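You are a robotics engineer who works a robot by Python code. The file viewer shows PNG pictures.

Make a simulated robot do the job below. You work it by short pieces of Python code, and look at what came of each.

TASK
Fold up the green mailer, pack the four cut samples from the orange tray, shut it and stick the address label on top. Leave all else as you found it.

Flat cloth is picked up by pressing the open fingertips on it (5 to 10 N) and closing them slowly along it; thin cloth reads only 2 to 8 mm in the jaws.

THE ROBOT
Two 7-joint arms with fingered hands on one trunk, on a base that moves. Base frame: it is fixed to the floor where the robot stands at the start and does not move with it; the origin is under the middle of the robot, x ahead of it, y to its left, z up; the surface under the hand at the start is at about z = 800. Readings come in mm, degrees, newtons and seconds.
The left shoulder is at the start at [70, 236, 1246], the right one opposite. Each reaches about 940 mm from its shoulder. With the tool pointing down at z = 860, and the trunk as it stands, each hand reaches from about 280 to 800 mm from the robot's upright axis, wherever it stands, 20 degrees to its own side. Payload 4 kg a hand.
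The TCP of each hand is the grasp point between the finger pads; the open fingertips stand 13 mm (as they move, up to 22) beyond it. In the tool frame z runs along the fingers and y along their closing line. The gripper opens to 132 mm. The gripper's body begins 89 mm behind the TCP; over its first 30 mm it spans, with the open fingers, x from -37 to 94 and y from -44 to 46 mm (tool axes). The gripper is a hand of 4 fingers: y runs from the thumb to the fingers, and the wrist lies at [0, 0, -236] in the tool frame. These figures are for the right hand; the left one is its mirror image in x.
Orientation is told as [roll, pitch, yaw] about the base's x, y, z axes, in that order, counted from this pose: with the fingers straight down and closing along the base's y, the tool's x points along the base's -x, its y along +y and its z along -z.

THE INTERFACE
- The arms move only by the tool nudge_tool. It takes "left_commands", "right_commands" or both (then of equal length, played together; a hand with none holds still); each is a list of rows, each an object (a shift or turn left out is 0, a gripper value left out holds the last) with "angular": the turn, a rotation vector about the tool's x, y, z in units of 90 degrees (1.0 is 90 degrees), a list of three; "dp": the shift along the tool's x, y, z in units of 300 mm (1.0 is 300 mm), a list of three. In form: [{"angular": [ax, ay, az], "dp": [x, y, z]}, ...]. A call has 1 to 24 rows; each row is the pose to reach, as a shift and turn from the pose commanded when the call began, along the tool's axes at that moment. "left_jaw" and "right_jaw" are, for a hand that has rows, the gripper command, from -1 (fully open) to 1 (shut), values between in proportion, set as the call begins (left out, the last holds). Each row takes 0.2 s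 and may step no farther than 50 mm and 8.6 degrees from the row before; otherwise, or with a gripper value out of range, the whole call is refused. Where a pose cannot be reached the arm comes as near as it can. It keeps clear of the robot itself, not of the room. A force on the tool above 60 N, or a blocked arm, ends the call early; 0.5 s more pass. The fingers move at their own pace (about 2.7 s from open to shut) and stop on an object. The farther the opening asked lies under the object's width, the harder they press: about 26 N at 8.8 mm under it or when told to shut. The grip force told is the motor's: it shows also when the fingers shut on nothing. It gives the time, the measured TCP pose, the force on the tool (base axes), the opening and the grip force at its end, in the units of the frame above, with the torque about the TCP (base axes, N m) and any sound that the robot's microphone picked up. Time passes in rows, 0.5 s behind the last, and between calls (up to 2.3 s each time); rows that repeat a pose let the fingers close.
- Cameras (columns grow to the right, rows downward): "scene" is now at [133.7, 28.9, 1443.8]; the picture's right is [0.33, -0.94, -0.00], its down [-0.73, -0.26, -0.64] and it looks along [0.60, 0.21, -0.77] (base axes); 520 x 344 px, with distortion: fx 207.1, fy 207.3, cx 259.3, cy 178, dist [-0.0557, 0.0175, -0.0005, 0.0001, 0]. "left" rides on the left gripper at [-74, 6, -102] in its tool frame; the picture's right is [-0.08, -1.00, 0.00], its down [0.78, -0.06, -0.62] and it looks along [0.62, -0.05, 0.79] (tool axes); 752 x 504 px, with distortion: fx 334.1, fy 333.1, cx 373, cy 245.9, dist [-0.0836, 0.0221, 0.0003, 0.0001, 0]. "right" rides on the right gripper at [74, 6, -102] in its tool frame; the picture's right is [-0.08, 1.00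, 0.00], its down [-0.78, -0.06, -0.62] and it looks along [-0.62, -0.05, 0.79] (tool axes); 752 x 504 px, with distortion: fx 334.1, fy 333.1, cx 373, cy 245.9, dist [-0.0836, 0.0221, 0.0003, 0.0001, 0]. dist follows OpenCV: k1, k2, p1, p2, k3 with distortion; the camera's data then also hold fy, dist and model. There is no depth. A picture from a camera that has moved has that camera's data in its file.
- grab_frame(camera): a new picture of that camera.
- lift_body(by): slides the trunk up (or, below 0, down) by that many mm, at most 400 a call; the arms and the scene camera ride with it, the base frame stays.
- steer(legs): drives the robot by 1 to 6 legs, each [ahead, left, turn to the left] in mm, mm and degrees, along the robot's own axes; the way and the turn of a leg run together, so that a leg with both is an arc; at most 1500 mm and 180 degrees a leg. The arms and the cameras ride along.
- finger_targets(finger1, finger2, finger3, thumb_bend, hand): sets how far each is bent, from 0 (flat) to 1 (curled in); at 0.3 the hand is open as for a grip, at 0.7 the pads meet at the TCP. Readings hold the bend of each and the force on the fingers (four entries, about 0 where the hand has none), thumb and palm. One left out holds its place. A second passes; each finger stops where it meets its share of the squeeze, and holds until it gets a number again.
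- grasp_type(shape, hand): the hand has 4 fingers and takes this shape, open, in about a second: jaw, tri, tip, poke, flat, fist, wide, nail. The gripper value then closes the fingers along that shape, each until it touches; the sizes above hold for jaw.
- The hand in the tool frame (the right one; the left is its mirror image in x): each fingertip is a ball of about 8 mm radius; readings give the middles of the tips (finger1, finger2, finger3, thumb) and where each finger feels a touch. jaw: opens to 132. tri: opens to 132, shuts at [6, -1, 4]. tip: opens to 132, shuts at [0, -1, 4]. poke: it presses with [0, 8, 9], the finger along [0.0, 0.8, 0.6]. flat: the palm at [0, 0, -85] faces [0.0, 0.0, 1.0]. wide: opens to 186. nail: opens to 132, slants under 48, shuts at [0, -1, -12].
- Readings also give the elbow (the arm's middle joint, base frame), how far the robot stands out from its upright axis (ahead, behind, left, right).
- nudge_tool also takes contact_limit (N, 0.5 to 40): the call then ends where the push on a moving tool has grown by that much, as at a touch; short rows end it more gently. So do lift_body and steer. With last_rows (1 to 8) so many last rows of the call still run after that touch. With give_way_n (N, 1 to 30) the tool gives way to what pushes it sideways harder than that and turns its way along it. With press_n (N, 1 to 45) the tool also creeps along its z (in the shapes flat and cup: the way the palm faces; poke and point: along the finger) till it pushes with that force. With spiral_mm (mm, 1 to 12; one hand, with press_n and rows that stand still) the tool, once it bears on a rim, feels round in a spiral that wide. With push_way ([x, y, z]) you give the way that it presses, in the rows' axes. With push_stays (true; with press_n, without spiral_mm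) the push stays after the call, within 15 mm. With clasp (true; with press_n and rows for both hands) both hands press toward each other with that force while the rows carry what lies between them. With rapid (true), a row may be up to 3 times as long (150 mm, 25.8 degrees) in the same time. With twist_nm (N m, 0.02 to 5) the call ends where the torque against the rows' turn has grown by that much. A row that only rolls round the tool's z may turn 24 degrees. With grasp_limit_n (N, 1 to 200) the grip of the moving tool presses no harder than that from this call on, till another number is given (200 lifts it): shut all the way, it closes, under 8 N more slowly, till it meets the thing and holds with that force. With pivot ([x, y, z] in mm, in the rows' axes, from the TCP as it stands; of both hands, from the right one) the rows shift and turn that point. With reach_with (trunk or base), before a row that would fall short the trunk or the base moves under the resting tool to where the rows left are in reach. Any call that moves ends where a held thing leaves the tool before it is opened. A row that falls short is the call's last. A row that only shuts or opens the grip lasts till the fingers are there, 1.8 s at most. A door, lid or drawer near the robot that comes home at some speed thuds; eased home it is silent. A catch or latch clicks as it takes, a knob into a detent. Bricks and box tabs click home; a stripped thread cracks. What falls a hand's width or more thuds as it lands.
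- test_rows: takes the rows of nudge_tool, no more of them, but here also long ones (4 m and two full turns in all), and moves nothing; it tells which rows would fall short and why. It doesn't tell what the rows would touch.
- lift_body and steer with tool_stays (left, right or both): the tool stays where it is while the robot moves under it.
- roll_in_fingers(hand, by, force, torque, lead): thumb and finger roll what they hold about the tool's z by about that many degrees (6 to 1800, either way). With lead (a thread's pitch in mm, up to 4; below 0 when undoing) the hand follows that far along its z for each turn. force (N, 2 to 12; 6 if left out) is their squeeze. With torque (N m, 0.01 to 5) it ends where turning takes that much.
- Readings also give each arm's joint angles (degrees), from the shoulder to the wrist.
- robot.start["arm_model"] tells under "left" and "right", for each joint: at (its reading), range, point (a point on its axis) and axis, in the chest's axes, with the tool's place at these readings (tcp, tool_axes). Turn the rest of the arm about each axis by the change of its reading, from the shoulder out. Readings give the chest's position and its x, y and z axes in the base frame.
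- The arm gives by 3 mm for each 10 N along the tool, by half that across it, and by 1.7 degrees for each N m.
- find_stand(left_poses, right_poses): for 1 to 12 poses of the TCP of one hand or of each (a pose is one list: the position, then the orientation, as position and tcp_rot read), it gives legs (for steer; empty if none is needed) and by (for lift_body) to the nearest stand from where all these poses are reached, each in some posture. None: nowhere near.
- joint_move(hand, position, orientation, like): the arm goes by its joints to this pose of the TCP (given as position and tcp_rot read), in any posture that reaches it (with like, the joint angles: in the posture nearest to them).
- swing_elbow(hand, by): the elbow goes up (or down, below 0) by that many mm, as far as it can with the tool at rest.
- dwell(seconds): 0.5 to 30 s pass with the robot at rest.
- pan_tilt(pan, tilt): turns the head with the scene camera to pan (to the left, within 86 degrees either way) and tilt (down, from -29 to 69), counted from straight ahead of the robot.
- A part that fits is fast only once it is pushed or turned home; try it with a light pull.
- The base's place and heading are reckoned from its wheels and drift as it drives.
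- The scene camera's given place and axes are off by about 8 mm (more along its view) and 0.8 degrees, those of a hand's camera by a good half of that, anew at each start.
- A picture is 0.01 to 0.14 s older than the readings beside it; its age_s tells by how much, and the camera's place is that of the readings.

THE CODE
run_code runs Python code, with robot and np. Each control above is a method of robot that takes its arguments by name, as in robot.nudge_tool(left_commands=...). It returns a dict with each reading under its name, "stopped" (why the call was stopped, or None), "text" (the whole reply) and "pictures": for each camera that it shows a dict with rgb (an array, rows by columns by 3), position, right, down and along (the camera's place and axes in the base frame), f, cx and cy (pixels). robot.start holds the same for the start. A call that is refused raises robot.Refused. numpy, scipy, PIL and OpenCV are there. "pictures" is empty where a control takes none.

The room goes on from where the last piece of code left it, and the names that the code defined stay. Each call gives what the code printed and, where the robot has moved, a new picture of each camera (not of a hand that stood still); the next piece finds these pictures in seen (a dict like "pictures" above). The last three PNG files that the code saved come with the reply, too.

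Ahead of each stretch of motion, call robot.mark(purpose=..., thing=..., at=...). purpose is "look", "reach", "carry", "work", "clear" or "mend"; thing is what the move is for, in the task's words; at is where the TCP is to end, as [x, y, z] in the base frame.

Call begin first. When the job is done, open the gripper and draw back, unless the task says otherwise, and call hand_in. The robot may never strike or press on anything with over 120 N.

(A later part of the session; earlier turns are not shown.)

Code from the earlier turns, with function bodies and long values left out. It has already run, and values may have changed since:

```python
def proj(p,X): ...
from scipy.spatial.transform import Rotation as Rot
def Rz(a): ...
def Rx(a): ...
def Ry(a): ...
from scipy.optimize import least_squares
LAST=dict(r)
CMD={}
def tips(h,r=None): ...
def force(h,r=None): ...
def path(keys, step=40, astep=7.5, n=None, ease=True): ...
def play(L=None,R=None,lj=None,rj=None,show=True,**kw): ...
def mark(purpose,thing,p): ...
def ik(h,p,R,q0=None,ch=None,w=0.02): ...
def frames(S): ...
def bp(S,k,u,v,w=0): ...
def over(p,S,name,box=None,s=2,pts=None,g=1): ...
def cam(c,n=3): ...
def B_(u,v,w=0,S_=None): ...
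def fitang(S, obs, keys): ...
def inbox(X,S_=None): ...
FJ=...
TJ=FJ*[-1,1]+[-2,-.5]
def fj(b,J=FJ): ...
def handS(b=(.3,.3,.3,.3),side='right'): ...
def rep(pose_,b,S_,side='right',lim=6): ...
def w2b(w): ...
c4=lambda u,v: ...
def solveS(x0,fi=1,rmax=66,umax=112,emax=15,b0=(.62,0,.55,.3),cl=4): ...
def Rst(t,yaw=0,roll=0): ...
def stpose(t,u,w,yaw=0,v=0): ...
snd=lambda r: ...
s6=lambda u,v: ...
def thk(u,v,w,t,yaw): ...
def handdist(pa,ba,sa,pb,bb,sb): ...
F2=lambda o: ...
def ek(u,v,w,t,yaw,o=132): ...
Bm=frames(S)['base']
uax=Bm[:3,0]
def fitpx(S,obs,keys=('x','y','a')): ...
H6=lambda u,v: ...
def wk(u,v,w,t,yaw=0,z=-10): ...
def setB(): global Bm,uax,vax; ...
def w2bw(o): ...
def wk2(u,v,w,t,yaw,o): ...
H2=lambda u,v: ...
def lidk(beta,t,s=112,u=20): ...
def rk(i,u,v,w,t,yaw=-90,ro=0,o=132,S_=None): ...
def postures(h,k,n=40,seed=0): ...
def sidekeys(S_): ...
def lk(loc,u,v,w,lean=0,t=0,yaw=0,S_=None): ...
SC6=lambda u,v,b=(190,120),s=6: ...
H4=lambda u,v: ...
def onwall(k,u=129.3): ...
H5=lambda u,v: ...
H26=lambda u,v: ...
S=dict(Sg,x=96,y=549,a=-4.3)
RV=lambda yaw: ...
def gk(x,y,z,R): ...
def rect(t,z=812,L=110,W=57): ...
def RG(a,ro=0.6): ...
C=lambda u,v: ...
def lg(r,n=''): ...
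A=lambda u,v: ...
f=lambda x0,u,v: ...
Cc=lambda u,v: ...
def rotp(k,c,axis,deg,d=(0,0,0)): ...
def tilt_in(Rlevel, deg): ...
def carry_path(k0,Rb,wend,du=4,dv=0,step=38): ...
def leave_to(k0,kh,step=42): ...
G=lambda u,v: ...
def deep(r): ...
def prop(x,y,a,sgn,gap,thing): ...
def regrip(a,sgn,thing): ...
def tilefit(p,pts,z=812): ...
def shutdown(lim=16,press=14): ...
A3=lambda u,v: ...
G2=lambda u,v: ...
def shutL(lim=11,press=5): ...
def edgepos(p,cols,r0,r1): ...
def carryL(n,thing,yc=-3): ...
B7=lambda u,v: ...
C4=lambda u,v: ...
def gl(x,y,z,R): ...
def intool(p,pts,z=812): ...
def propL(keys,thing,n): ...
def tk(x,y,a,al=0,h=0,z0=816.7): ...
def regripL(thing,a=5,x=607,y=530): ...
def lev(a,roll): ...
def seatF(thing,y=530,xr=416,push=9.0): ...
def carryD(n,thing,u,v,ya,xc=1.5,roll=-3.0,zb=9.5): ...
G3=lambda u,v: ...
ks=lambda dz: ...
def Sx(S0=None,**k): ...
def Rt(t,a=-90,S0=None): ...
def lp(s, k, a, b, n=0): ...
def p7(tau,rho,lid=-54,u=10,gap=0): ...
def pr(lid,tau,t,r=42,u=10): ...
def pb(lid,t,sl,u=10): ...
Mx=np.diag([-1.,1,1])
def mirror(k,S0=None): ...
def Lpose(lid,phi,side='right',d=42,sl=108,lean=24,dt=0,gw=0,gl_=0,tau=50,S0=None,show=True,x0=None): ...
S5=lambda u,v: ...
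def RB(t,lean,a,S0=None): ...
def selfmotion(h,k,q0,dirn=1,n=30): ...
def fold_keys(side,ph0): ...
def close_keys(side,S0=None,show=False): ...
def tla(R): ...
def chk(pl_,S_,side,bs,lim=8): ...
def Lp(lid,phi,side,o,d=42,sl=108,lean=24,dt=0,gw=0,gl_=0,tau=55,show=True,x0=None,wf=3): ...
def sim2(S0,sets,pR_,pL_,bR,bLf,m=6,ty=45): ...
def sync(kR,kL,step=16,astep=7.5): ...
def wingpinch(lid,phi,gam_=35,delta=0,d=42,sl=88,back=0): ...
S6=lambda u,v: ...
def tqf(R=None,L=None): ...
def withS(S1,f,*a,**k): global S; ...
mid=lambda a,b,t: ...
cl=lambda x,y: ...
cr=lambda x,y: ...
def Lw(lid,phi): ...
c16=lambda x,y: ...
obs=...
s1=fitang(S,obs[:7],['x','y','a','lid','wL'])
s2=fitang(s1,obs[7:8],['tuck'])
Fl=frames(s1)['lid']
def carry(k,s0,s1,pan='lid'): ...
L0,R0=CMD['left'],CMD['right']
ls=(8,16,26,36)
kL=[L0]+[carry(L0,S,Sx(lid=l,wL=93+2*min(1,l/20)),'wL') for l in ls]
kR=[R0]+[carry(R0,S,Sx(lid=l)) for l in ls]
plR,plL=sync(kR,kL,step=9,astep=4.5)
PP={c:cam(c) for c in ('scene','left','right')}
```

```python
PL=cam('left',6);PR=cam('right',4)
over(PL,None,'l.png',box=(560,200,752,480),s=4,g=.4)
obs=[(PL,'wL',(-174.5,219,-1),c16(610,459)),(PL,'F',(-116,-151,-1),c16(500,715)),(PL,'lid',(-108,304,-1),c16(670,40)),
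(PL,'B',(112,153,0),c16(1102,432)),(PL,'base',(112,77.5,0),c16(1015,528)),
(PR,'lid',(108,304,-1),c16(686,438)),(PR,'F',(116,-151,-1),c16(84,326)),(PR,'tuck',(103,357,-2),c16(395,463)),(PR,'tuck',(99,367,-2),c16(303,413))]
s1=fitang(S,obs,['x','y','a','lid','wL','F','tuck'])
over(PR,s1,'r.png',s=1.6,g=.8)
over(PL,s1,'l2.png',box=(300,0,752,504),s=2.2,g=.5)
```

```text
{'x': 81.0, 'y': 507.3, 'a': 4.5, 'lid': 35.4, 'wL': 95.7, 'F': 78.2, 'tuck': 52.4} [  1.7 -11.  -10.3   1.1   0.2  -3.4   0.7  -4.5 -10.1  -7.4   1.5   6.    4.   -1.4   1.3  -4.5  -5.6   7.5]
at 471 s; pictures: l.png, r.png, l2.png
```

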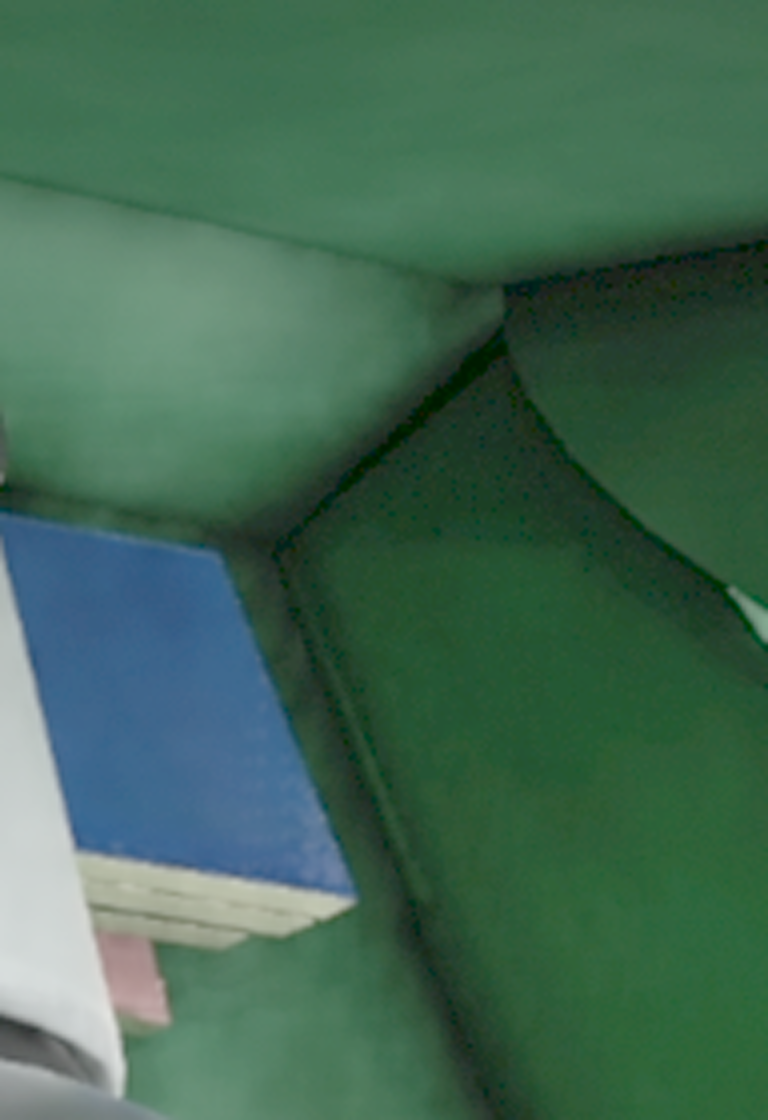

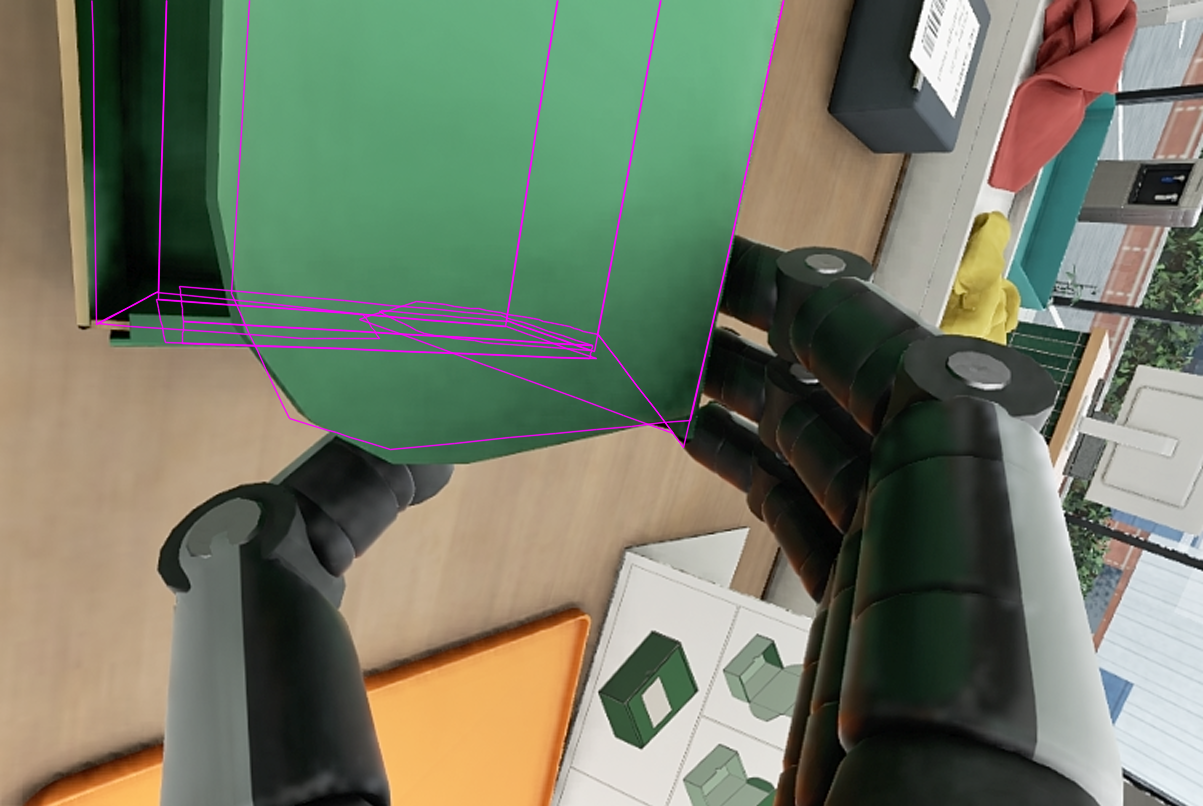

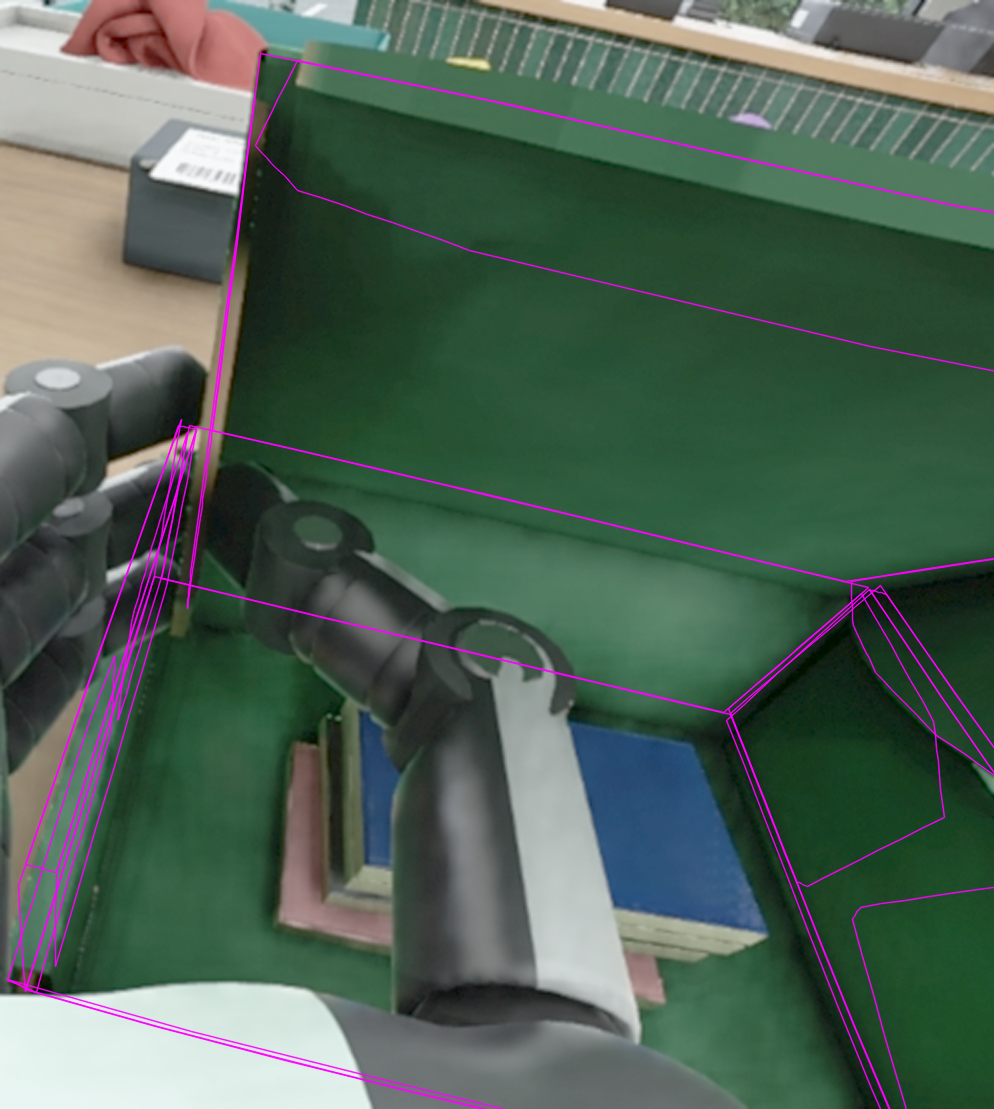

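```python
def fitn(S0,obs,keys,prior={},sig_t=2.0,sig_r=.5,show=True):
    cams=[];[cams.append(o[0]) for o in obs if not any(o[0] is c for c in cams)]
    n=len(keys)
    def adj(p,x):
        R=Rot.from_rotvec(np.radians(x[3:])).as_matrix();q=dict(p);q['position']=p['position']+x[:3]
        for k in('right','down','along'): q[k]=R@np.array(p[k])
        return q
    def f(x):
        s=dict(S0);s.update(zip(keys,x[:n]));cs=[adj(c,x[n+6*i:n+6*i+6]) for i,c in enumerate(cams)]
        o=[]
        for p,k,m,uv in obs:
            c=cs[[p is c for c in cams].index(True)];X=bp(s,k,*m);d=np.linalg.norm(X-c['position'])
            o+=list((proj(c,[X])[0]-uv)/np.hypot(1.,c['f']*.8/d))
        o+=list((x[n:].reshape(-1,6)/([sig_t]*3+[sig_r]*3)).ravel())
        o+=[(s[k]-v)/sg for k,(v,sg) in prior.items()]
        return np.array(o)
    z=least_squares(f,np.r_[[S0.get(k,0.) for k in keys],np.zeros(6*len(cams))]);s=dict(S0);s.update(zip(keys,[round(float(v),1) for v in z.x[:n]]))
    sd=np.sqrt(np.diag(np.linalg.pinv(z.jac.T@z.jac)))[:n]
    if show: print({k:s[k] for k in keys},'sd',sd.round(1),'\nres',z.fun[:2*len(obs)].round(1),'\ncam',z.x[n:].round(1))
    return s,[adj(c,z.x[n+6*i:n+6*i+6]) for i,c in enumerate(cams)]
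c4=lambda x,y:np.array([560+(x+.5)/4-.5,200+(y+.5)/4-.5])
obs=[(PL,'wL',(-174.5,219,-1),c16(610,459)),(PL,'lid',(-108,304,-1),c16(670,40)),
(PL,'lid',(108,155,0),c4(503,288)),(PL,'base',(112,77.5,0),c4(277,552)),
(PR,'lid',(108,304,-1),c16(686,438)),(PR,'F',(116,-151,-1),c16(84,326)),(PR,'tuck',(103,357,-2),c16(395,463)),(PR,'tuck',(99,367,-2),c16(303,413)),(PR,'R',(196,-78,-2),c16(111,346))]
s1,cs=fitn(S,obs,['x','y','a','lid','wL','F','tuck','B'])
over(cs[1],s1,'r.png',s=1.6,g=.8)
over(cs[0],s1,'l2.png',box=(300,0,752,504),s=2.2,g=.5)
over(cam('scene',4),s1,'s.png',box=(200,190,330,290),s=8,g=.7)
```

```text
{'x': 81.5, 'y': 493.4, 'a': 5.3, 'lid': 41.8, 'wL': 95.8, 'F': 86.3, 'tuck': 52.2, 'B': 82.6} sd [1.7 2.1 0.5 1.5 1.  0.6 2.5 1.1] 
res [ 0.  -0.1 -0.1  0.2  0.8 -0.7 -0.9  0.4  0.3  0.3  0.  -0.6  0.7 -1.3 -0.8  1.3 -0.1  0.4] 
cam [-0.7  0.7  0.4  0.4 -0.   0.2  0.7 -0.7  1.5  0.   0.1 -0.1]
at 471 s; pictures: r.png, l2.png, s.png
```

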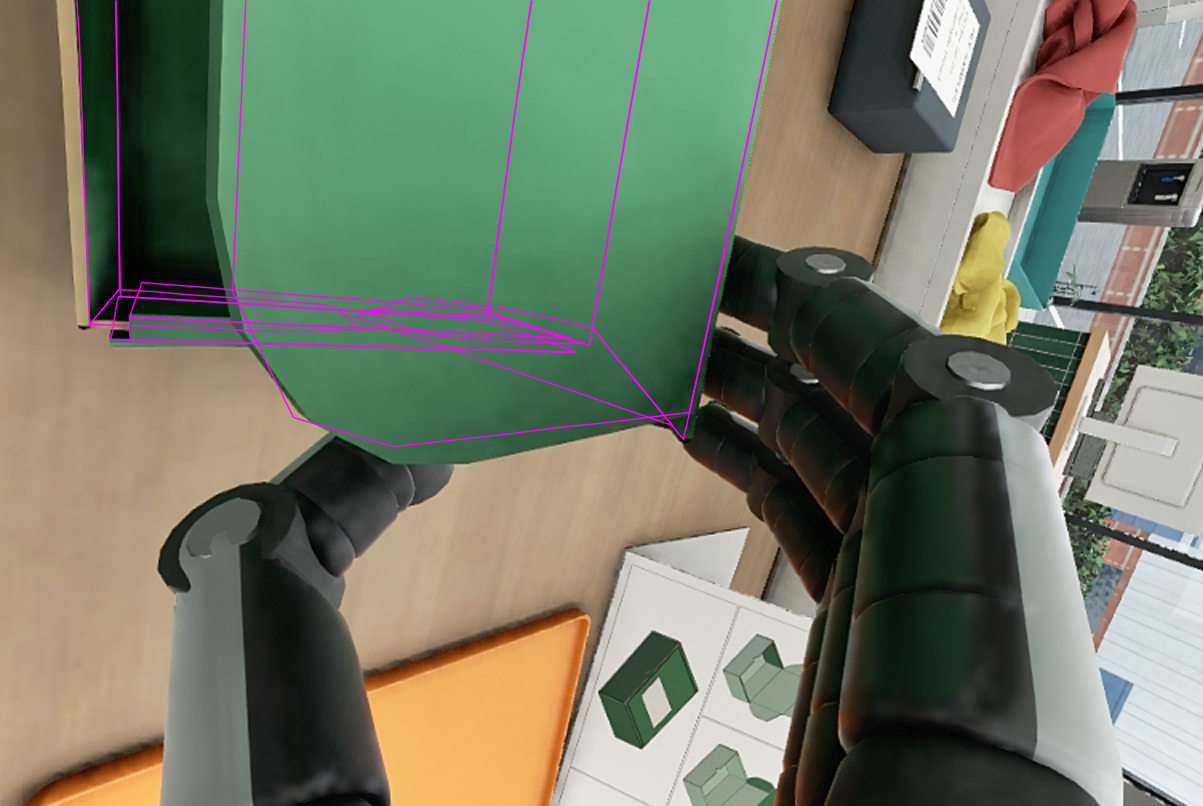

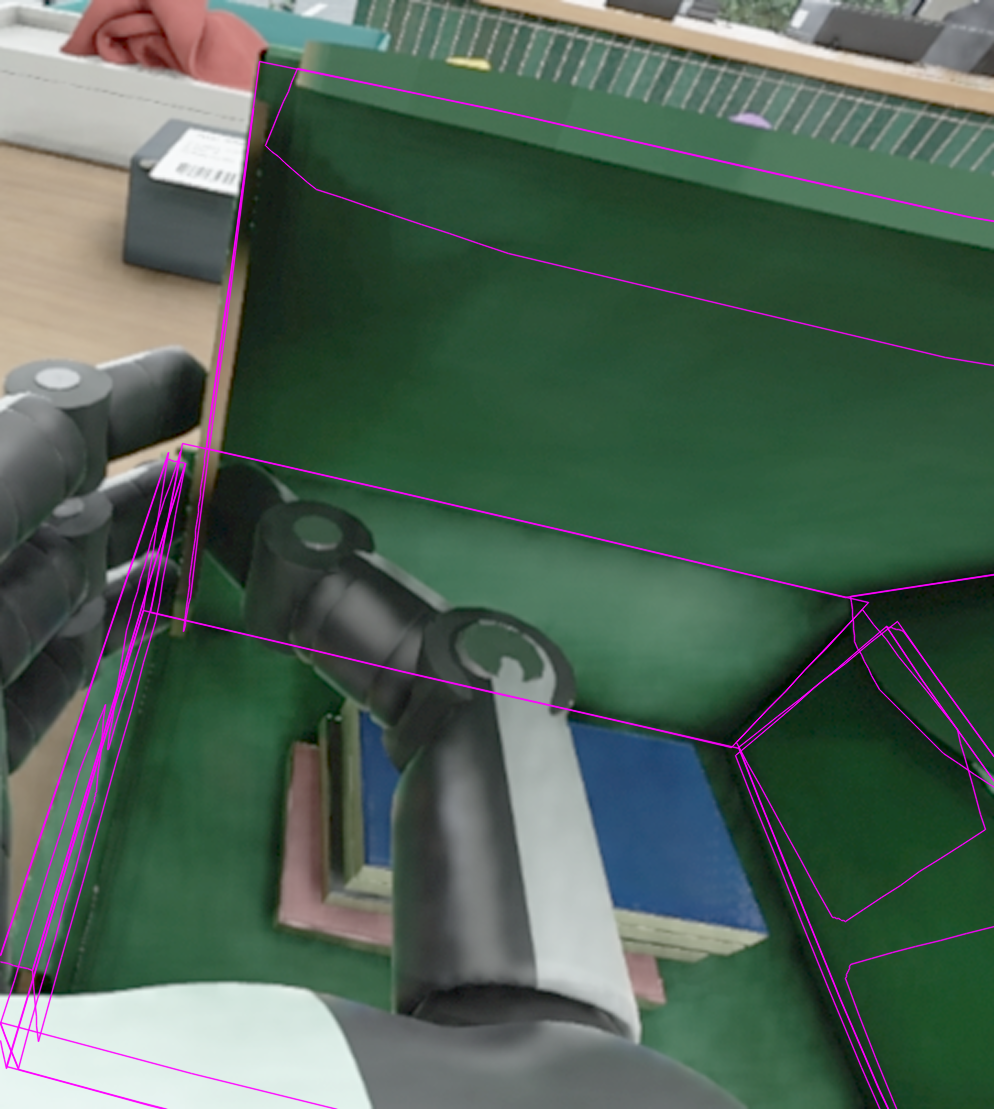

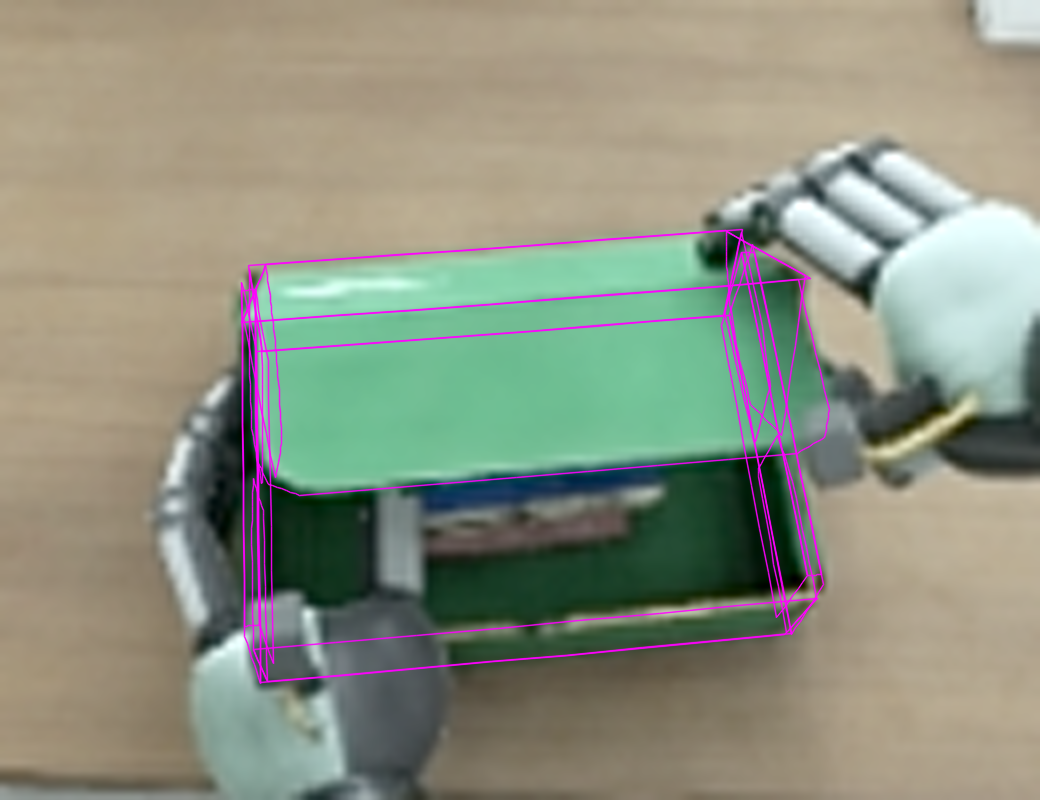

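```python
S.update(s1);S.update(tuck=48,y=494,F=86);setB();Q=Bm[:3,:3]
Fl=frames(S)['lid'];c=(PL['position']-Fl[:3,3])@Fl[:3,:3];print('cam in lid frame',c,np.degrees(np.arctan2(c[2]+1,c[1]-304)))
def SB(beta,tau=48,S0=None,**k):
    S0=S0 or S;return Sx(S0,lid=180-S0['B']-beta,tuck=tau,wL=88,wR=88,**k)
for o in (44,80,100,132,150,160,175,186):
    b=w2bw(o);print(o,round(b,2),'finger',np.array(fj(b,FJ)).round().tolist(),'thumb',np.array(fj(b,TJ)).round().tolist())
def RLs(t,lean,yaw): return Q@Rx(t)@Ry(-lean)@Mx@RV(-90+yaw)@Mx
print((Q.T@RLs(0,0,0)).round(2),(Q.T@RLs(-15,30,0)).round(2))
def thumbpose(R,o,beta,tau,r=48,u=-20,gap=0):
    P_,Rr,N=handS((w2bw(o),)*4,'left');j=list(N).index('thT');s=SB(beta,tau)
    return (lp(s,'tuck',u,304+r,-(9.5+gap))-R@P_[j],R),s
for o in (132,160,165):
  for lean in (0,25,45):
    for t in (-15,-8,0,10):
        k,s=thumbpose(RLs(t,lean,0),o,27,98)
        P_,Rr,N=handS((w2bw(o),)*4,'left');X=k[0]+P_@k[1].T
        print(o,lean,t,'f3',inbox(X[list(N).index('f3T')]).round(),'f2',inbox(X[list(N).index('f2T')]).round(),rep(k,(w2bw(o),)*4,s,'left',lim=4))
```

```text
cam in lid frame [-100.1  381.4   82.8] 47.257924696789495
44 0.56 finger [[31.0, -86.0], [51.0, -46.0], [43.0, -13.0], [31.0, 5.0]] thumb [[-33.0, -87.0], [-54.0, -47.0], [-45.0, -14.0], [-33.0, 4.0]]
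80 0.46 finger [[31.0, -86.0], [54.0, -48.0], [53.0, -16.0], [48.0, 5.0]] thumb [[-33.0, -87.0], [-56.0, -49.0], [-55.0, -16.0], [-50.0, 4.0]]
100 0.4 finger [[31.0, -86.0], [55.0, -49.0], [58.0, -17.0], [57.0, 5.0]] thumb [[-33.0, -87.0], [-57.0, -49.0], [-60.0, -17.0], [-59.0, 4.0]]
132 0.3 finger [[31.0, -86.0], [57.0, -50.0], [68.0, -19.0], [74.0, 5.0]] thumb [[-33.0, -87.0], [-59.0, -50.0], [-70.0, -20.0], [-76.0, 4.0]]
150 0.2 finger [[31.0, -86.0], [59.0, -51.0], [74.0, -23.0], [83.0, -1.0]] thumb [[-33.0, -87.0], [-61.0, -52.0], [-76.0, -23.0], [-85.0, -1.0]]
160 0.15 finger [[31.0, -86.0], [60.0, -52.0], [77.0, -25.0], [89.0, -4.0]] thumb [[-33.0, -87.0], [-62.0, -53.0], [-79.0, -25.0], [-91.0, -4.0]]
175 0.07 finger [[31.0, -86.0], [61.0, -53.0], [82.0, -28.0], [96.0, -8.0]] thumb [[-33.0, -87.0], [-63.0, -54.0], [-84.0, -28.0], [-98.0, -9.0]]
186 0.01 finger [[31.0, -86.0], [63.0, -54.0], [85.0, -30.0], [102.0, -12.0]] thumb [[-33.0, -87.0], [-65.0, -55.0], [-87.0, -31.0], [-104.0, -12.0]]
[[-1.  0.  0.]
 [ 0.  1.  0.]
 [ 0.  0. -1.]] [[-0.9  0.   0.5]
 [-0.1  1.  -0.2]
 [-0.5 -0.3 -0.8]]
132 0 -15 f3 [-43.  72.  62.] f2 [-20.  72.  62.] lid/f1d -8, lid/f1m 1, lid/f2d -8, lid/f2m 1, lid/f3d -8, lid/f3m 1, lid/thm -8, tuck/thT 0, tuck/thd -5, tuck/thm -11
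132 0 -8 f3 [-43.  76.  80.] f2 [-20.  76.  80.] lid/f1T -8, lid/f1d -5, lid/f2T -8, lid/f2d -5, lid/f3T -8, lid/f3d -5, lid/thm -5, tuck/thT 0, tuck/thd -2, tuck/thm -7
132 0 0 f3 [-43.  77. 101.] f2 [-20.  77. 101.] lid/thm 1, tuck/thT -0, tuck/thd -0, tuck/thm -0
132 0 10 f3 [-43.  75. 127.] f2 [-20.  75. 127.] tuck/thT -0, tuck/thd 1
132 25 -15 f3 [-41.  69.  53.] f2 [-20.  72.  62.] B/f1T 4, lid/f1T 0, lid/f1d -7, lid/f2d -10, lid/f2m -2, lid/f3d -2, lid/f3m -11, lid/thm -9, lid/thp -1, tuck/thT 0, tuck/thd -5, tuck/thm -11, tuck/thp 3
132 25 -8 f3 [-41.  74.  71.] f2 [-20.  76.  80.] B/f3T 4, lid/f1T -2, lid/f1d 3, lid/f2T -8, lid/f2d -6, lid/f3T 1, lid/f3d -9, lid/f3m 4, lid/thm -7, lid/thp 0, tuck/thT 0, tuck/thd -3, tuck/thm -7, tuck/thp 1
132 25 0 f3 [-41.  77.  91.] f2 [-20.  77. 101.] lid/f3T -0, lid/thm -0, lid/thp 3, tuck/thT 0, tuck/thd -1, tuck/thm -1, tuck/thp 3
132 25 10 f3 [-41.  77. 117.] f2 [-20.  75. 127.] tuck/thT 0, tuck/thd 1
132 45 -15 f3 [-36.  68.  47.] f2 [-20.  72.  62.] B/f1T 3, lid/body 0, lid/f1T -6, lid/f1d -9, lid/f2d -7, lid/f2m -9, lid/f3m -11, lid/f3p -8, lid/thm -3, lid/thp -12, tuck/thT 0, tuck/thd -6, tuck/thm -10, tuck/thp -2, wL/body 1
132 45 -8 f3 [-36.  73.  64.] f2 [-20.  76.  80.] B/f3T 4, lid/f2T -8, lid/f2d -7, lid/f3d -8, lid/f3m -9, lid/thm -4, lid/thp -12, tuck/thT 0, tuck/thd -4, tuck/thm -11, tuck/thp -7
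132 45 0 f3 [-36.  77.  85.] f2 [-20.  77. 101.] lid/f3T -6, lid/f3d -3, lid/thm -2, lid/thp -9, tuck/thT 0, tuck/thd -1, tuck/thm -5, tuck/thp -9
132 45 10 f3 [-36.  78. 111.] f2 [-20.  75. 127.] lid/thp -0, tuck/thT 0, tuck/thd -0, tuck/thm 1, tuck/thp -1
160 0 -15 f3 [-43. 100.  55.] f2 [-20. 100.  55.] B/f1d -4, B/f1m 2, B/f2d -4, B/f2m 2, B/f3d -4, B/f3m 2, lid/f1d -4, lid/f1m 1, lid/f2d -4, lid/f2m 1, lid/f3d -4, lid/f3m 1, lid/thm -8, lid/thp 1, tuck/thT 0, tuck/thd -10, tuck/thm -6
160 0 -8 f3 [-43. 104.  76.] f2 [-20. 104.  76.] lid/thm -6, lid/thp 3, tuck/thT 0, tuck/thd -8, tuck/thm -10
160 0 0 f3 [-43. 106. 101.] f2 [-20. 106. 101.] lid/thm -7, tuck/thT 0, tuck/thd -5, tuck/thm -11
160 0 10 f3 [-43. 104. 132.] f2 [-20. 104. 132.] lid/thm -1, tuck/thT 0, tuck/thd -1, tuck/thm -3
160 25 -15 f3 [-41.  97.  45.] f2 [-20. 100.  55.] B/f1d 0, B/f2d -5, B/f2m -1, B/f3T 3, B/f3d -7, B/f3m -10, lid/f1d 0, lid/f2d -5, lid/f2m -2, lid/f3d -1, lid/f3m -11, lid/thm -10, lid/thp -5, tuck/thT 0, tuck/thd -10, tuck/thm -6
160 25 -8 f3 [-41. 103.  66.] f2 [-20. 104.  76.] B/f3d -0, lid/f3d -0, lid/thm -11, lid/thp -2, tuck/thT -0, tuck/thd -9, tuck/thm -9
160 25 0 f3 [-41. 106.  91.] f2 [-20. 106. 101.] lid/thm -9, lid/thp -0, tuck/thT 0, tuck/thd -6, tuck/thm -11, tuck/thp 2
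160 25 10 f3 [-41. 105. 123.] f2 [-20. 104. 132.] lid/thm -4, lid/thp 2, tuck/thT -0, tuck/thd -2, tuck/thm -5, tuck/thp 2
160 45 -15 f3 [-36.  96.  39.] f2 [-20. 100.  55.] B/f1d 3, B/f2d -6, B/f2m -6, B/f3T 3, B/f3d -8, B/f3m -9, lid/body -3, lid/f1d 3, lid/f2d -4, lid/f2m -7, lid/f3m -10, lid/f3p -10, lid/thm -1, lid/thp -9, tuck/thT 0, tuck/thd -9, tuck/thm -5, wL/body -2
160 45 -8 f3 [-36. 102.  60.] f2 [-20. 104.  76.] B/f3d -6, B/f3m -3, lid/body 3, lid/f3d -6, lid/f3m -4, lid/thm -3, lid/thp -12, tuck/thT 0, tuck/thd -10, tuck/thm -8, wL/body 4
160 45 0 f3 [-36. 106.  85.] f2 [-20. 106. 101.] lid/thm -5, lid/thp -10, tuck/thT 0, tuck/thd -7, tuck/thm -11, tuck/thp -1
160 45 10 f3 [-36. 106. 116.] f2 [-20. 104. 132.] lid/thm -6, lid/thp -9, tuck/thT 0, tuck/thd -4, tuck/thm -11, tuck/thp -7
165 0 -15 f3 [-43. 105.  53.] f2 [-20. 105.  53.] B/f1d -1, B/f1m 2, B/f2d -1, B/f2m 2, B/f3d -1, B/f3m 2, lid/f1d -0, lid/f1m 1, lid/f2d -0, lid/f2m 1, lid/f3d -0, lid/f3m 1, lid/thm -9, lid/thp -0, tuck/thT 0, tuck/thd -9, tuck/thm -4
165 0 -8 f3 [-43. 110.  75.] f2 [-20. 110.  75.] lid/thm -7, lid/thp 3, tuck/thT 0, tuck/thd -10, tuck/thm -8
165 0 0 f3 [-43. 111. 101.] f2 [-20. 111. 101.] lid/thm -7, tuck/thT 0, tuck/thd -6, tuck/thm -10
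165 0 10 f3 [-43. 109. 133.] f2 [-20. 109. 133.] lid/thm -3, tuck/thT 0, tuck/thd -2, tuck/thm -5
165 25 -15 f3 [-41. 102.  44.] f2 [-20. 105.  53.] B/f1d 4, B/f2d -1, B/f2m -1, B/f3d -3, B/f3m -8, lid/f2d -1, lid/f2m -1, lid/f3d 2, lid/f3m -8, lid/thm -10, lid/thp -5, tuck/thT 0, tuck/thd -9, tuck/thm -4
165 25 -8 f3 [-41. 108.  66.] f2 [-20. 110.  75.] B/f3d 3, lid/f3d 4, lid/thm -11, lid/thp -2, tuck/thT 0, tuck/thd -10, tuck/thm -8
165 25 0 f3 [-41. 111.  91.] f2 [-20. 111. 101.] lid/thm -9, lid/thp -0, tuck/thT -0, tuck/thd -7, tuck/thm -11, tuck/thp 3
165 25 10 f3 [-41. 110. 123.] f2 [-20. 109. 133.] lid/thm -6, lid/thp 1, tuck/thT 0, tuck/thd -3, tuck/thm -7, tuck/thp 2
165 45 -15 f3 [-36. 101.  38.] f2 [-20. 105.  53.] B/f2d -2, B/f2m -6, B/f3d -4, B/f3m -10, lid/body -3, lid/f2d -0, lid/f2m -6, lid/f3m -10, lid/f3p -10, lid/thm -1, lid/thp -9, tuck/thT 0, tuck/thd -9, tuck/thm -4, wL/body -2
165 45 -8 f3 [-36. 107.  59.] f2 [-20. 110.  75.] B/f3d -2, B/f3m -3, lid/body 2, lid/f3d -1, lid/f3m -4, lid/thm -3, lid/thp -12, tuck/thT 0, tuck/thd -10, tuck/thm -7, wL/body 4
165 45 0 f3 [-36. 111.  85.] f2 [-20. 111. 101.] lid/thm -5, lid/thp -10, tuck/thT 0, tuck/thd -8, tuck/thm -10, tuck/thp 1
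165 45 10 f3 [-36. 111. 117.] f2 [-20. 109. 133.] lid/thm -7, lid/thp -8, tuck/thT -0, tuck/thd -5, tuck/thm -11, tuck/thp -6
at 471 s; pictures: none, as the robot has not moved
```

```python
from scipy.optimize import brentq
S.update(tuck=47.5)
def onehand(beta,tau,o=90,lean=25,yaw=-90,u=12,r=49,gt=0,gf=0,S0=None,show=True):
    S0=S0 or S;s=SB(beta,tau,S0);F=frames(s);b=(w2bw(o),)*4;P_,Rr,N=handS(b);j=list(N).index('thT');fi=np.array([n[0]=='f' for n in N])
    th=lp(s,'tuck',u,304+r,-(9.5+gt))
    def mk(t): R=RB(t,lean,yaw,S0);return (th-R@P_[j],R)
    def g(t):
        k=mk(t);X=k[0]+P_[fi]@k[1].T;L=(X-F['lid'][:3,3])@F['lid'][:3,:3];return (-(L[:,2]+2)-Rr[fi]).min()-gf
    t=brentq(g,-60,50);k=mk(t);L=((k[0]+P_@k[1].T)-F['lid'][:3,3])@F['lid'][:3,:3]
    if show: print(beta,tau,'tilt %.0f'%t,'f3 u,s',(L[list(N).index('f3T')][:2]-[0,153]).round(),'th',inbox(th,S0).round(),'|',rep(k,b,s,lim=5))
    return k
for o,lean in ((80,25),(95,25),(80,15),(70,32)):
    print('o',o,'lean',lean)
    for be,ta in ((32,48),(31,65),(30,82),(28,98),(21,97)):
        k=onehand(be,ta,o,lean)
    q,e=ik('right',*onehand(32,48,o,lean,show=False));print(q.round(),e)
```

```text
o 80 lean 25
32 48 tilt -2 f3 u,s [ 33. 101.] th [ 12. -91. 151.] | lid/f3T -0, tuck/thT -0
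31 65 tilt 6 f3 u,s [33. 97.] th [ 12. -89. 134.] | lid/f3T 0, tuck/thT 0
30 82 tilt 12 f3 u,s [33. 88.] th [ 12. -82. 118.] | lid/f3T -0, lid/f3d 5, tuck/thT 0, tuck/thd 5
28 98 tilt 16 f3 u,s [33. 77.] th [ 12. -73. 103.] | lid/f3T 0, lid/f3d 5, tuck/thT 0, tuck/thd 4
21 97 tilt 23 f3 u,s [33. 78.] th [ 12. -76.  84.] | F/thT 4, lid/f3T 0, lid/f3d 5, tuck/thT -0, tuck/thd 4
[ 64.  43. -87. 120. -63. -12. 154.] 0.0182800737840027
o 95 lean 25
32 48 tilt -6 f3 u,s [33. 86.] th [ 12. -91. 151.] | lid/f3T -0, tuck/thT -0
31 65 tilt 1 f3 u,s [33. 81.] th [ 12. -89. 134.] | lid/f3T -0, lid/f3d 5, tuck/thT 0, tuck/thd 5
30 82 tilt 6 f3 u,s [33. 72.] th [ 12. -82. 118.] | lid/f3T -0, lid/f3d 5, tuck/thT 0, tuck/thd 4
28 98 tilt 10 f3 u,s [33. 60.] th [ 12. -73. 103.] | lid/f3T 0, lid/f3d 5, tuck/thT 0, tuck/thd 3
21 97 tilt 17 f3 u,s [33. 61.] th [ 12. -76.  84.] | F/thT 4, lid/f3T 0, lid/f3d 5, tuck/thT -0, tuck/thd 3
[ 66.  41. -88. 116. -64.  -7. 154.] 0.0165327415977436
o 80 lean 15
32 48 tilt -4 f3 u,s [ 34. 102.] th [ 12. -91. 151.] | lid/f3T -0, tuck/thT -0
31 65 tilt 4 f3 u,s [34. 97.] th [ 12. -89. 134.] | lid/f2T 5, lid/f3T 0, tuck/thT 0
30 82 tilt 10 f3 u,s [34. 89.] th [ 12. -82. 118.] | lid/f2T 5, lid/f3T 0, tuck/thT 0
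28 98 tilt 14 f3 u,s [34. 77.] th [ 12. -73. 103.] | lid/f2T 4, lid/f3T -0, tuck/thT 0, tuck/thd 4
21 97 tilt 21 f3 u,s [34. 78.] th [ 12. -76.  84.] | F/thT 4, lid/f2T 4, lid/f3T -0, tuck/thT -0, tuck/thd 4
[ 75.  33. -97. 118. -68. -11. 166.] 0.037416339212494515
o 70 lean 32
32 48 tilt 3 f3 u,s [ 31. 111.] th [ 12. -91. 151.] | lid/f3T -0, tuck/thT -0
31 65 tilt 11 f3 u,s [ 31. 107.] th [ 12. -89. 134.] | lid/f3T 0, lid/f3d 5, tuck/thT 0
30 82 tilt 18 f3 u,s [ 31. 100.] th [ 12. -82. 118.] | lid/f3T 0, lid/f3d 5, tuck/thT 0
28 98 tilt 23 f3 u,s [31. 89.] th [ 12. -73. 103.] | lid/f3T 0, lid/f3d 4, tuck/thT 0, tuck/thd 5
21 97 tilt 30 f3 u,s [31. 89.] th [ 12. -76.  84.] | F/thT 4, F/thd 4, lid/f3T 0, lid/f3d 4, tuck/thT -0, tuck/thd 5
[ 52.  49. -77. 124. -59. -15. 144.] 0.00997561299799396
at 471 s; pictures: none, as the robot has not moved
```

```python
BETA=180-S['B']-S['lid'];print('beta',BETA)
P44,R44,N44=handS((w2b(44),)*4);jf=list(N44).index('f1T')
Fl=frames(S)['lid'];R0=CMD['right'];print('f1 in lid',((R0[0]+R0[1]@P44[jf]-Fl[:3,3])@Fl[:3,:3]).round(1),((tips('right')-Fl[:3,3])@Fl[:3,:3]).round(1))
def f1pose(beta,u,sl,t,lean,yaw,gap=0):
    R=RB(t,lean,yaw);return (lp(SB(beta),'lid',u,153+sl,-(9.5+gap))-R@P44[jf],R)
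kr=[R0,(R0[0]+9*uax,R0[1])]
for be,u,t,yaw in ((50,88,30,-73),(43,90,23,-72),(37,90,17,-72),(31,90,11,-72)):
    k=f1pose(be,u,121,t,25,yaw);kr.append(k);print(be,inbox(k[0]).round(),rep(k,(w2b(44),)*4,SB(be),lim=9))
print(tqf(R=path(kr,step=20,astep=6)))
# left retreat
L0=CMD['left'];bo=(w2b(34),)*4
def RLh(yaw,pitch,roll=0):
    z=Rz(-yaw)@Rx(-pitch)@np.array([0,1.,0]);y=Rz(-yaw)@np.array([-1.,0,0]);return Q@np.c_[np.cross(y,z),y,z]@Rz(roll)
print((Q.T@L0[1]).round(2),inbox(L0[0]).round())
kl=[L0,(B_(-107,-36,131),RLh(-6,8)),(B_(-122,-62,136),RLh(8,10)),(B_(-165,-74,138),RLh(34,12)),(B_(-205,-72,135),RLh(62,12))]
pll=path(kl,step=22,astep=8)
print(len(pll),chk(pll,SB(BETA),'left',[bo],lim=7));print(tqf(L=pll))
print([ (i,rep(k,bo,SB(31),'left',lim=10)) for i,k in enumerate(pll)][4:])
```

```text
beta 55.60000000000001
f1 in lid [ 75.6 278.7  -9.1] [[ 76.9 278.9  -8.2]
 [ 97.4 269.8 -14.6]
 [117.6 260.9 -20. ]
 [112.5 262.9  46.2]]
50 [118.   2. 155.] lid/f1T 0, lid/f1d 4, lid/f2T 5, lid/f2d 9, wR/f2T 6, wR/thT 5, wR/thd 7
43 [121. -11. 148.] lid/f1T -0, lid/f1d 5, lid/f2T 3, lid/f2d 8, wR/f2T 4, wR/f2d 9, wR/thT 8
37 [121. -22. 141.] lid/f1T -0, lid/f1d 6, lid/f2T 0, lid/f2d 6, wR/f2T 1, wR/f2d 7
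31 [121. -31. 133.] lid/f1T 0, lid/f1d 6, lid/f2T -2, lid/f2d 4, wR/f2T -1, wR/f2d 5
every row is in reach
[[ 0.1 -1.  -0.2]
 [-0.1 -0.2  1. ]
 [-1.  -0.1 -0.1]] [-104.   -7.  125.]
11 []
every row is in reach
[(4, 'tuck/thT 1, tuck/thd -9, tuck/thm -4'), (5, 'tuck/thd 9'), (6, ''), (7, ''), (8, ''), (9, ''), (10, '')]
at 471 s; pictures: scene
```

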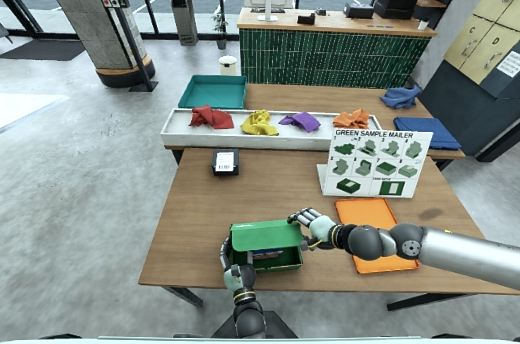

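```python
kr=[(R0[0]+9*uax,R0[1])]
for be,u,t,yaw in ((50,87,32,-73),(43,88,28,-72),(37,88,24,-71),(32,88,20,-71)):
    k=f1pose(be,u,123,t,23,yaw);kr.append(k);print(be,inbox(k[0]).round(),rep(k,(w2b(44),)*4,SB(be),lim=7))
plr=path(kr,step=12,astep=6);print(len(plr))
mark('clear','lid wings',kl[-1][0])
play(L=[L0]*3,R=path([R0,kr[0]],n=3),lj=1-2*34/132,show=False)
print(LAST['left_gripper_width'],force('right'),LAST['right_finger forces'])
mark('work','lid',kr[-1][0])
r=play(L=pll,R=[kr[0]]*5+plr)
PP={c:cam(c) for c in ('scene','left','right')}
S.update(SB(32,47.5))
over(PP['scene'],S,'s.png',box=(200,190,330,290),s=7,g=.7);over(PP['left'],S,'l.png',s=1.6,g=.7);over(PP['right'],S,'r.png',s=1.6,g=.8)
```

```text
50 [118.   1. 157.] lid/f1T -0, lid/f1d 4, lid/f2T 5, wR/f2T 7, wR/thT 5, wR/thd 7
43 [119. -12. 149.] lid/f1T -0, lid/f1d 5, lid/f2T 4, wR/f2T 5, wR/thT 6
37 [119. -21. 141.] lid/f1T -0, lid/f1d 5, lid/f2T 2, wR/f2T 3
32 [119. -29. 134.] lid/f1T -0, lid/f1d 6, lid/f2T 1, lid/f2d 7, wR/f2T 2
5
18.5 [0.7 0.9 0.3] [0.4, 0.0, 0.1, 0.1, 0.0, 0.0]
t 476.0 stopped: None
   right_touch [[23.3, 24.0, 9.8], None, None, None]
   left joints allow a turn about the tool's z of [290.0, -50.0]
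   right joints allow a turn about the tool's z of [70.0, -270.0]
  left [-118.9  404.8  938. ] z [ 83.  52. -21.] y [-53.  85.  -0.] F [ 0.5 -0.3 -0.2] M [ 2.  4. -1.] w 33.8 g 0.0 ff [0.0, 0.1, 0.0, 0.0, 0.1, 0.0] q [-21.  71. -50. 115.  16.  28. 120.]
  right [200.9 475.1 938.1] z [-42.  28. -86.] y [-37.  81.  45.] F [-0.5  2.2  0.2] M [ 0.  4. -7.] w 44.0 g 0.0 ff [2.0, 0.2, 0.0, 0.0, 0.1, 0.1] q [ 45.  67. -80. 131. -40. -28. 101.]
at 476 s; pictures: scene, right, left, s.png, l.png, r.png
```

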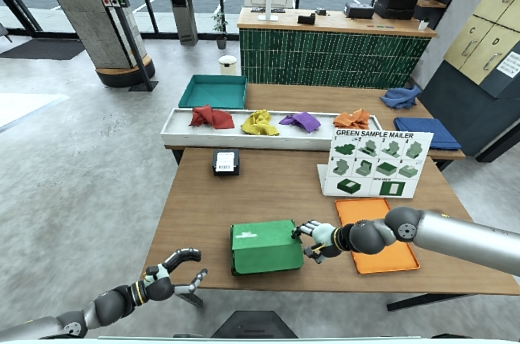

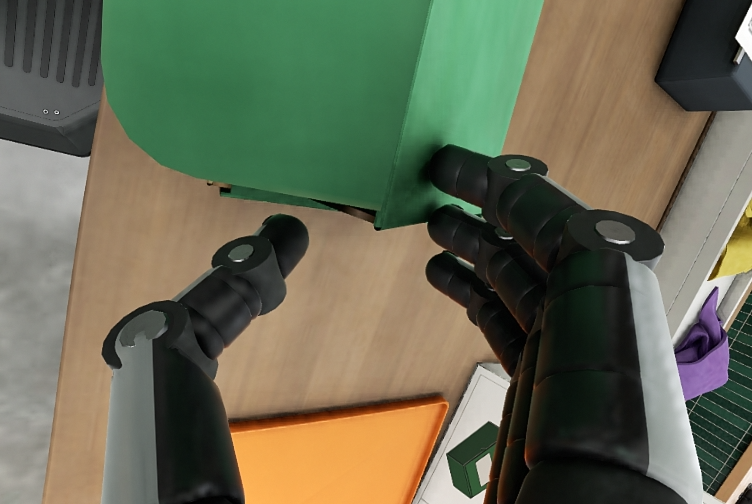

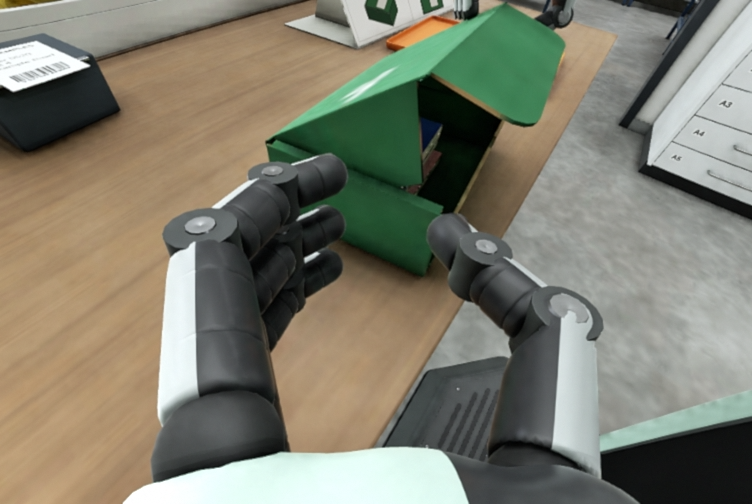

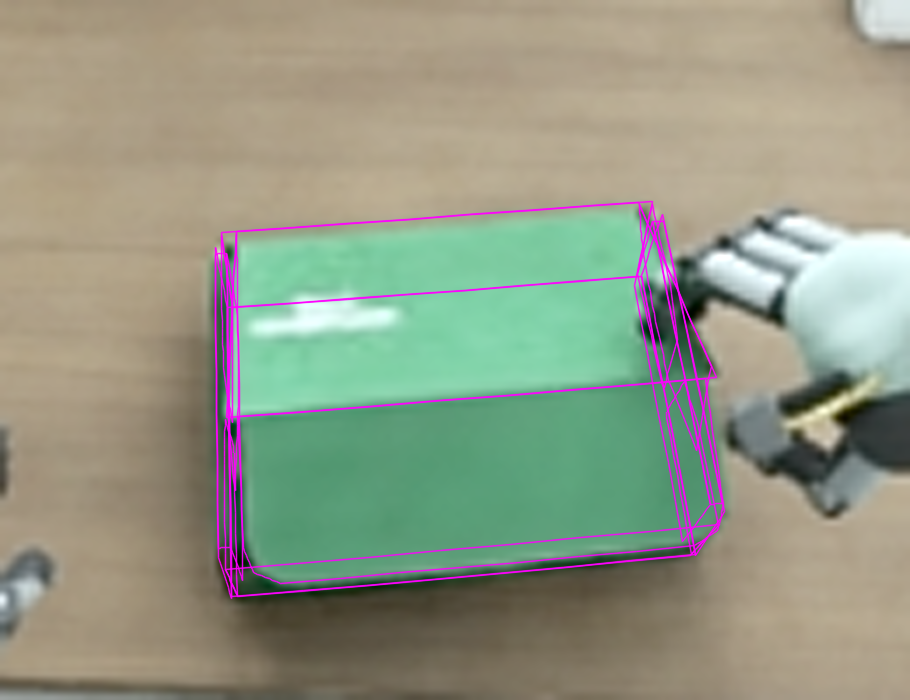

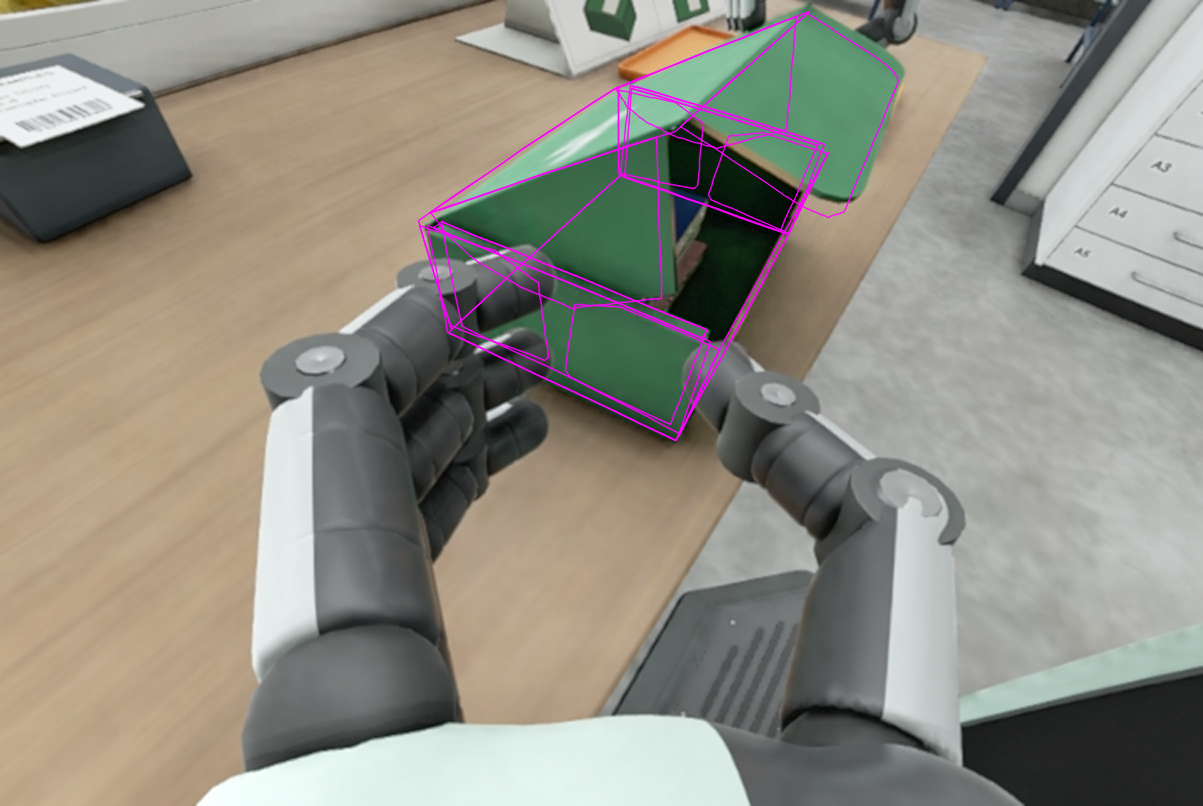

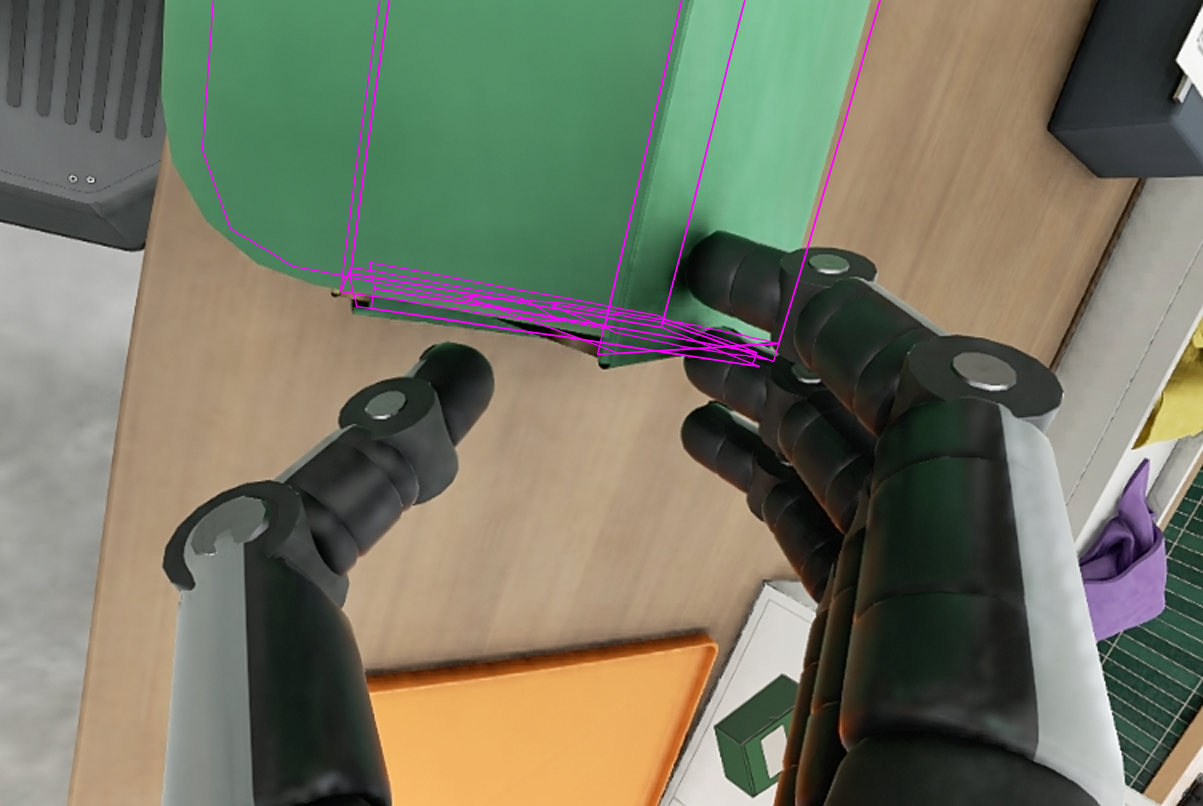

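```python
PL=cam('left',5);PR=cam('right',3)
over(PL,None,'l.png',box=(250,0,590,290),s=3.4,g=.7)
```

```text
at 476 s; pictures: l.png
```

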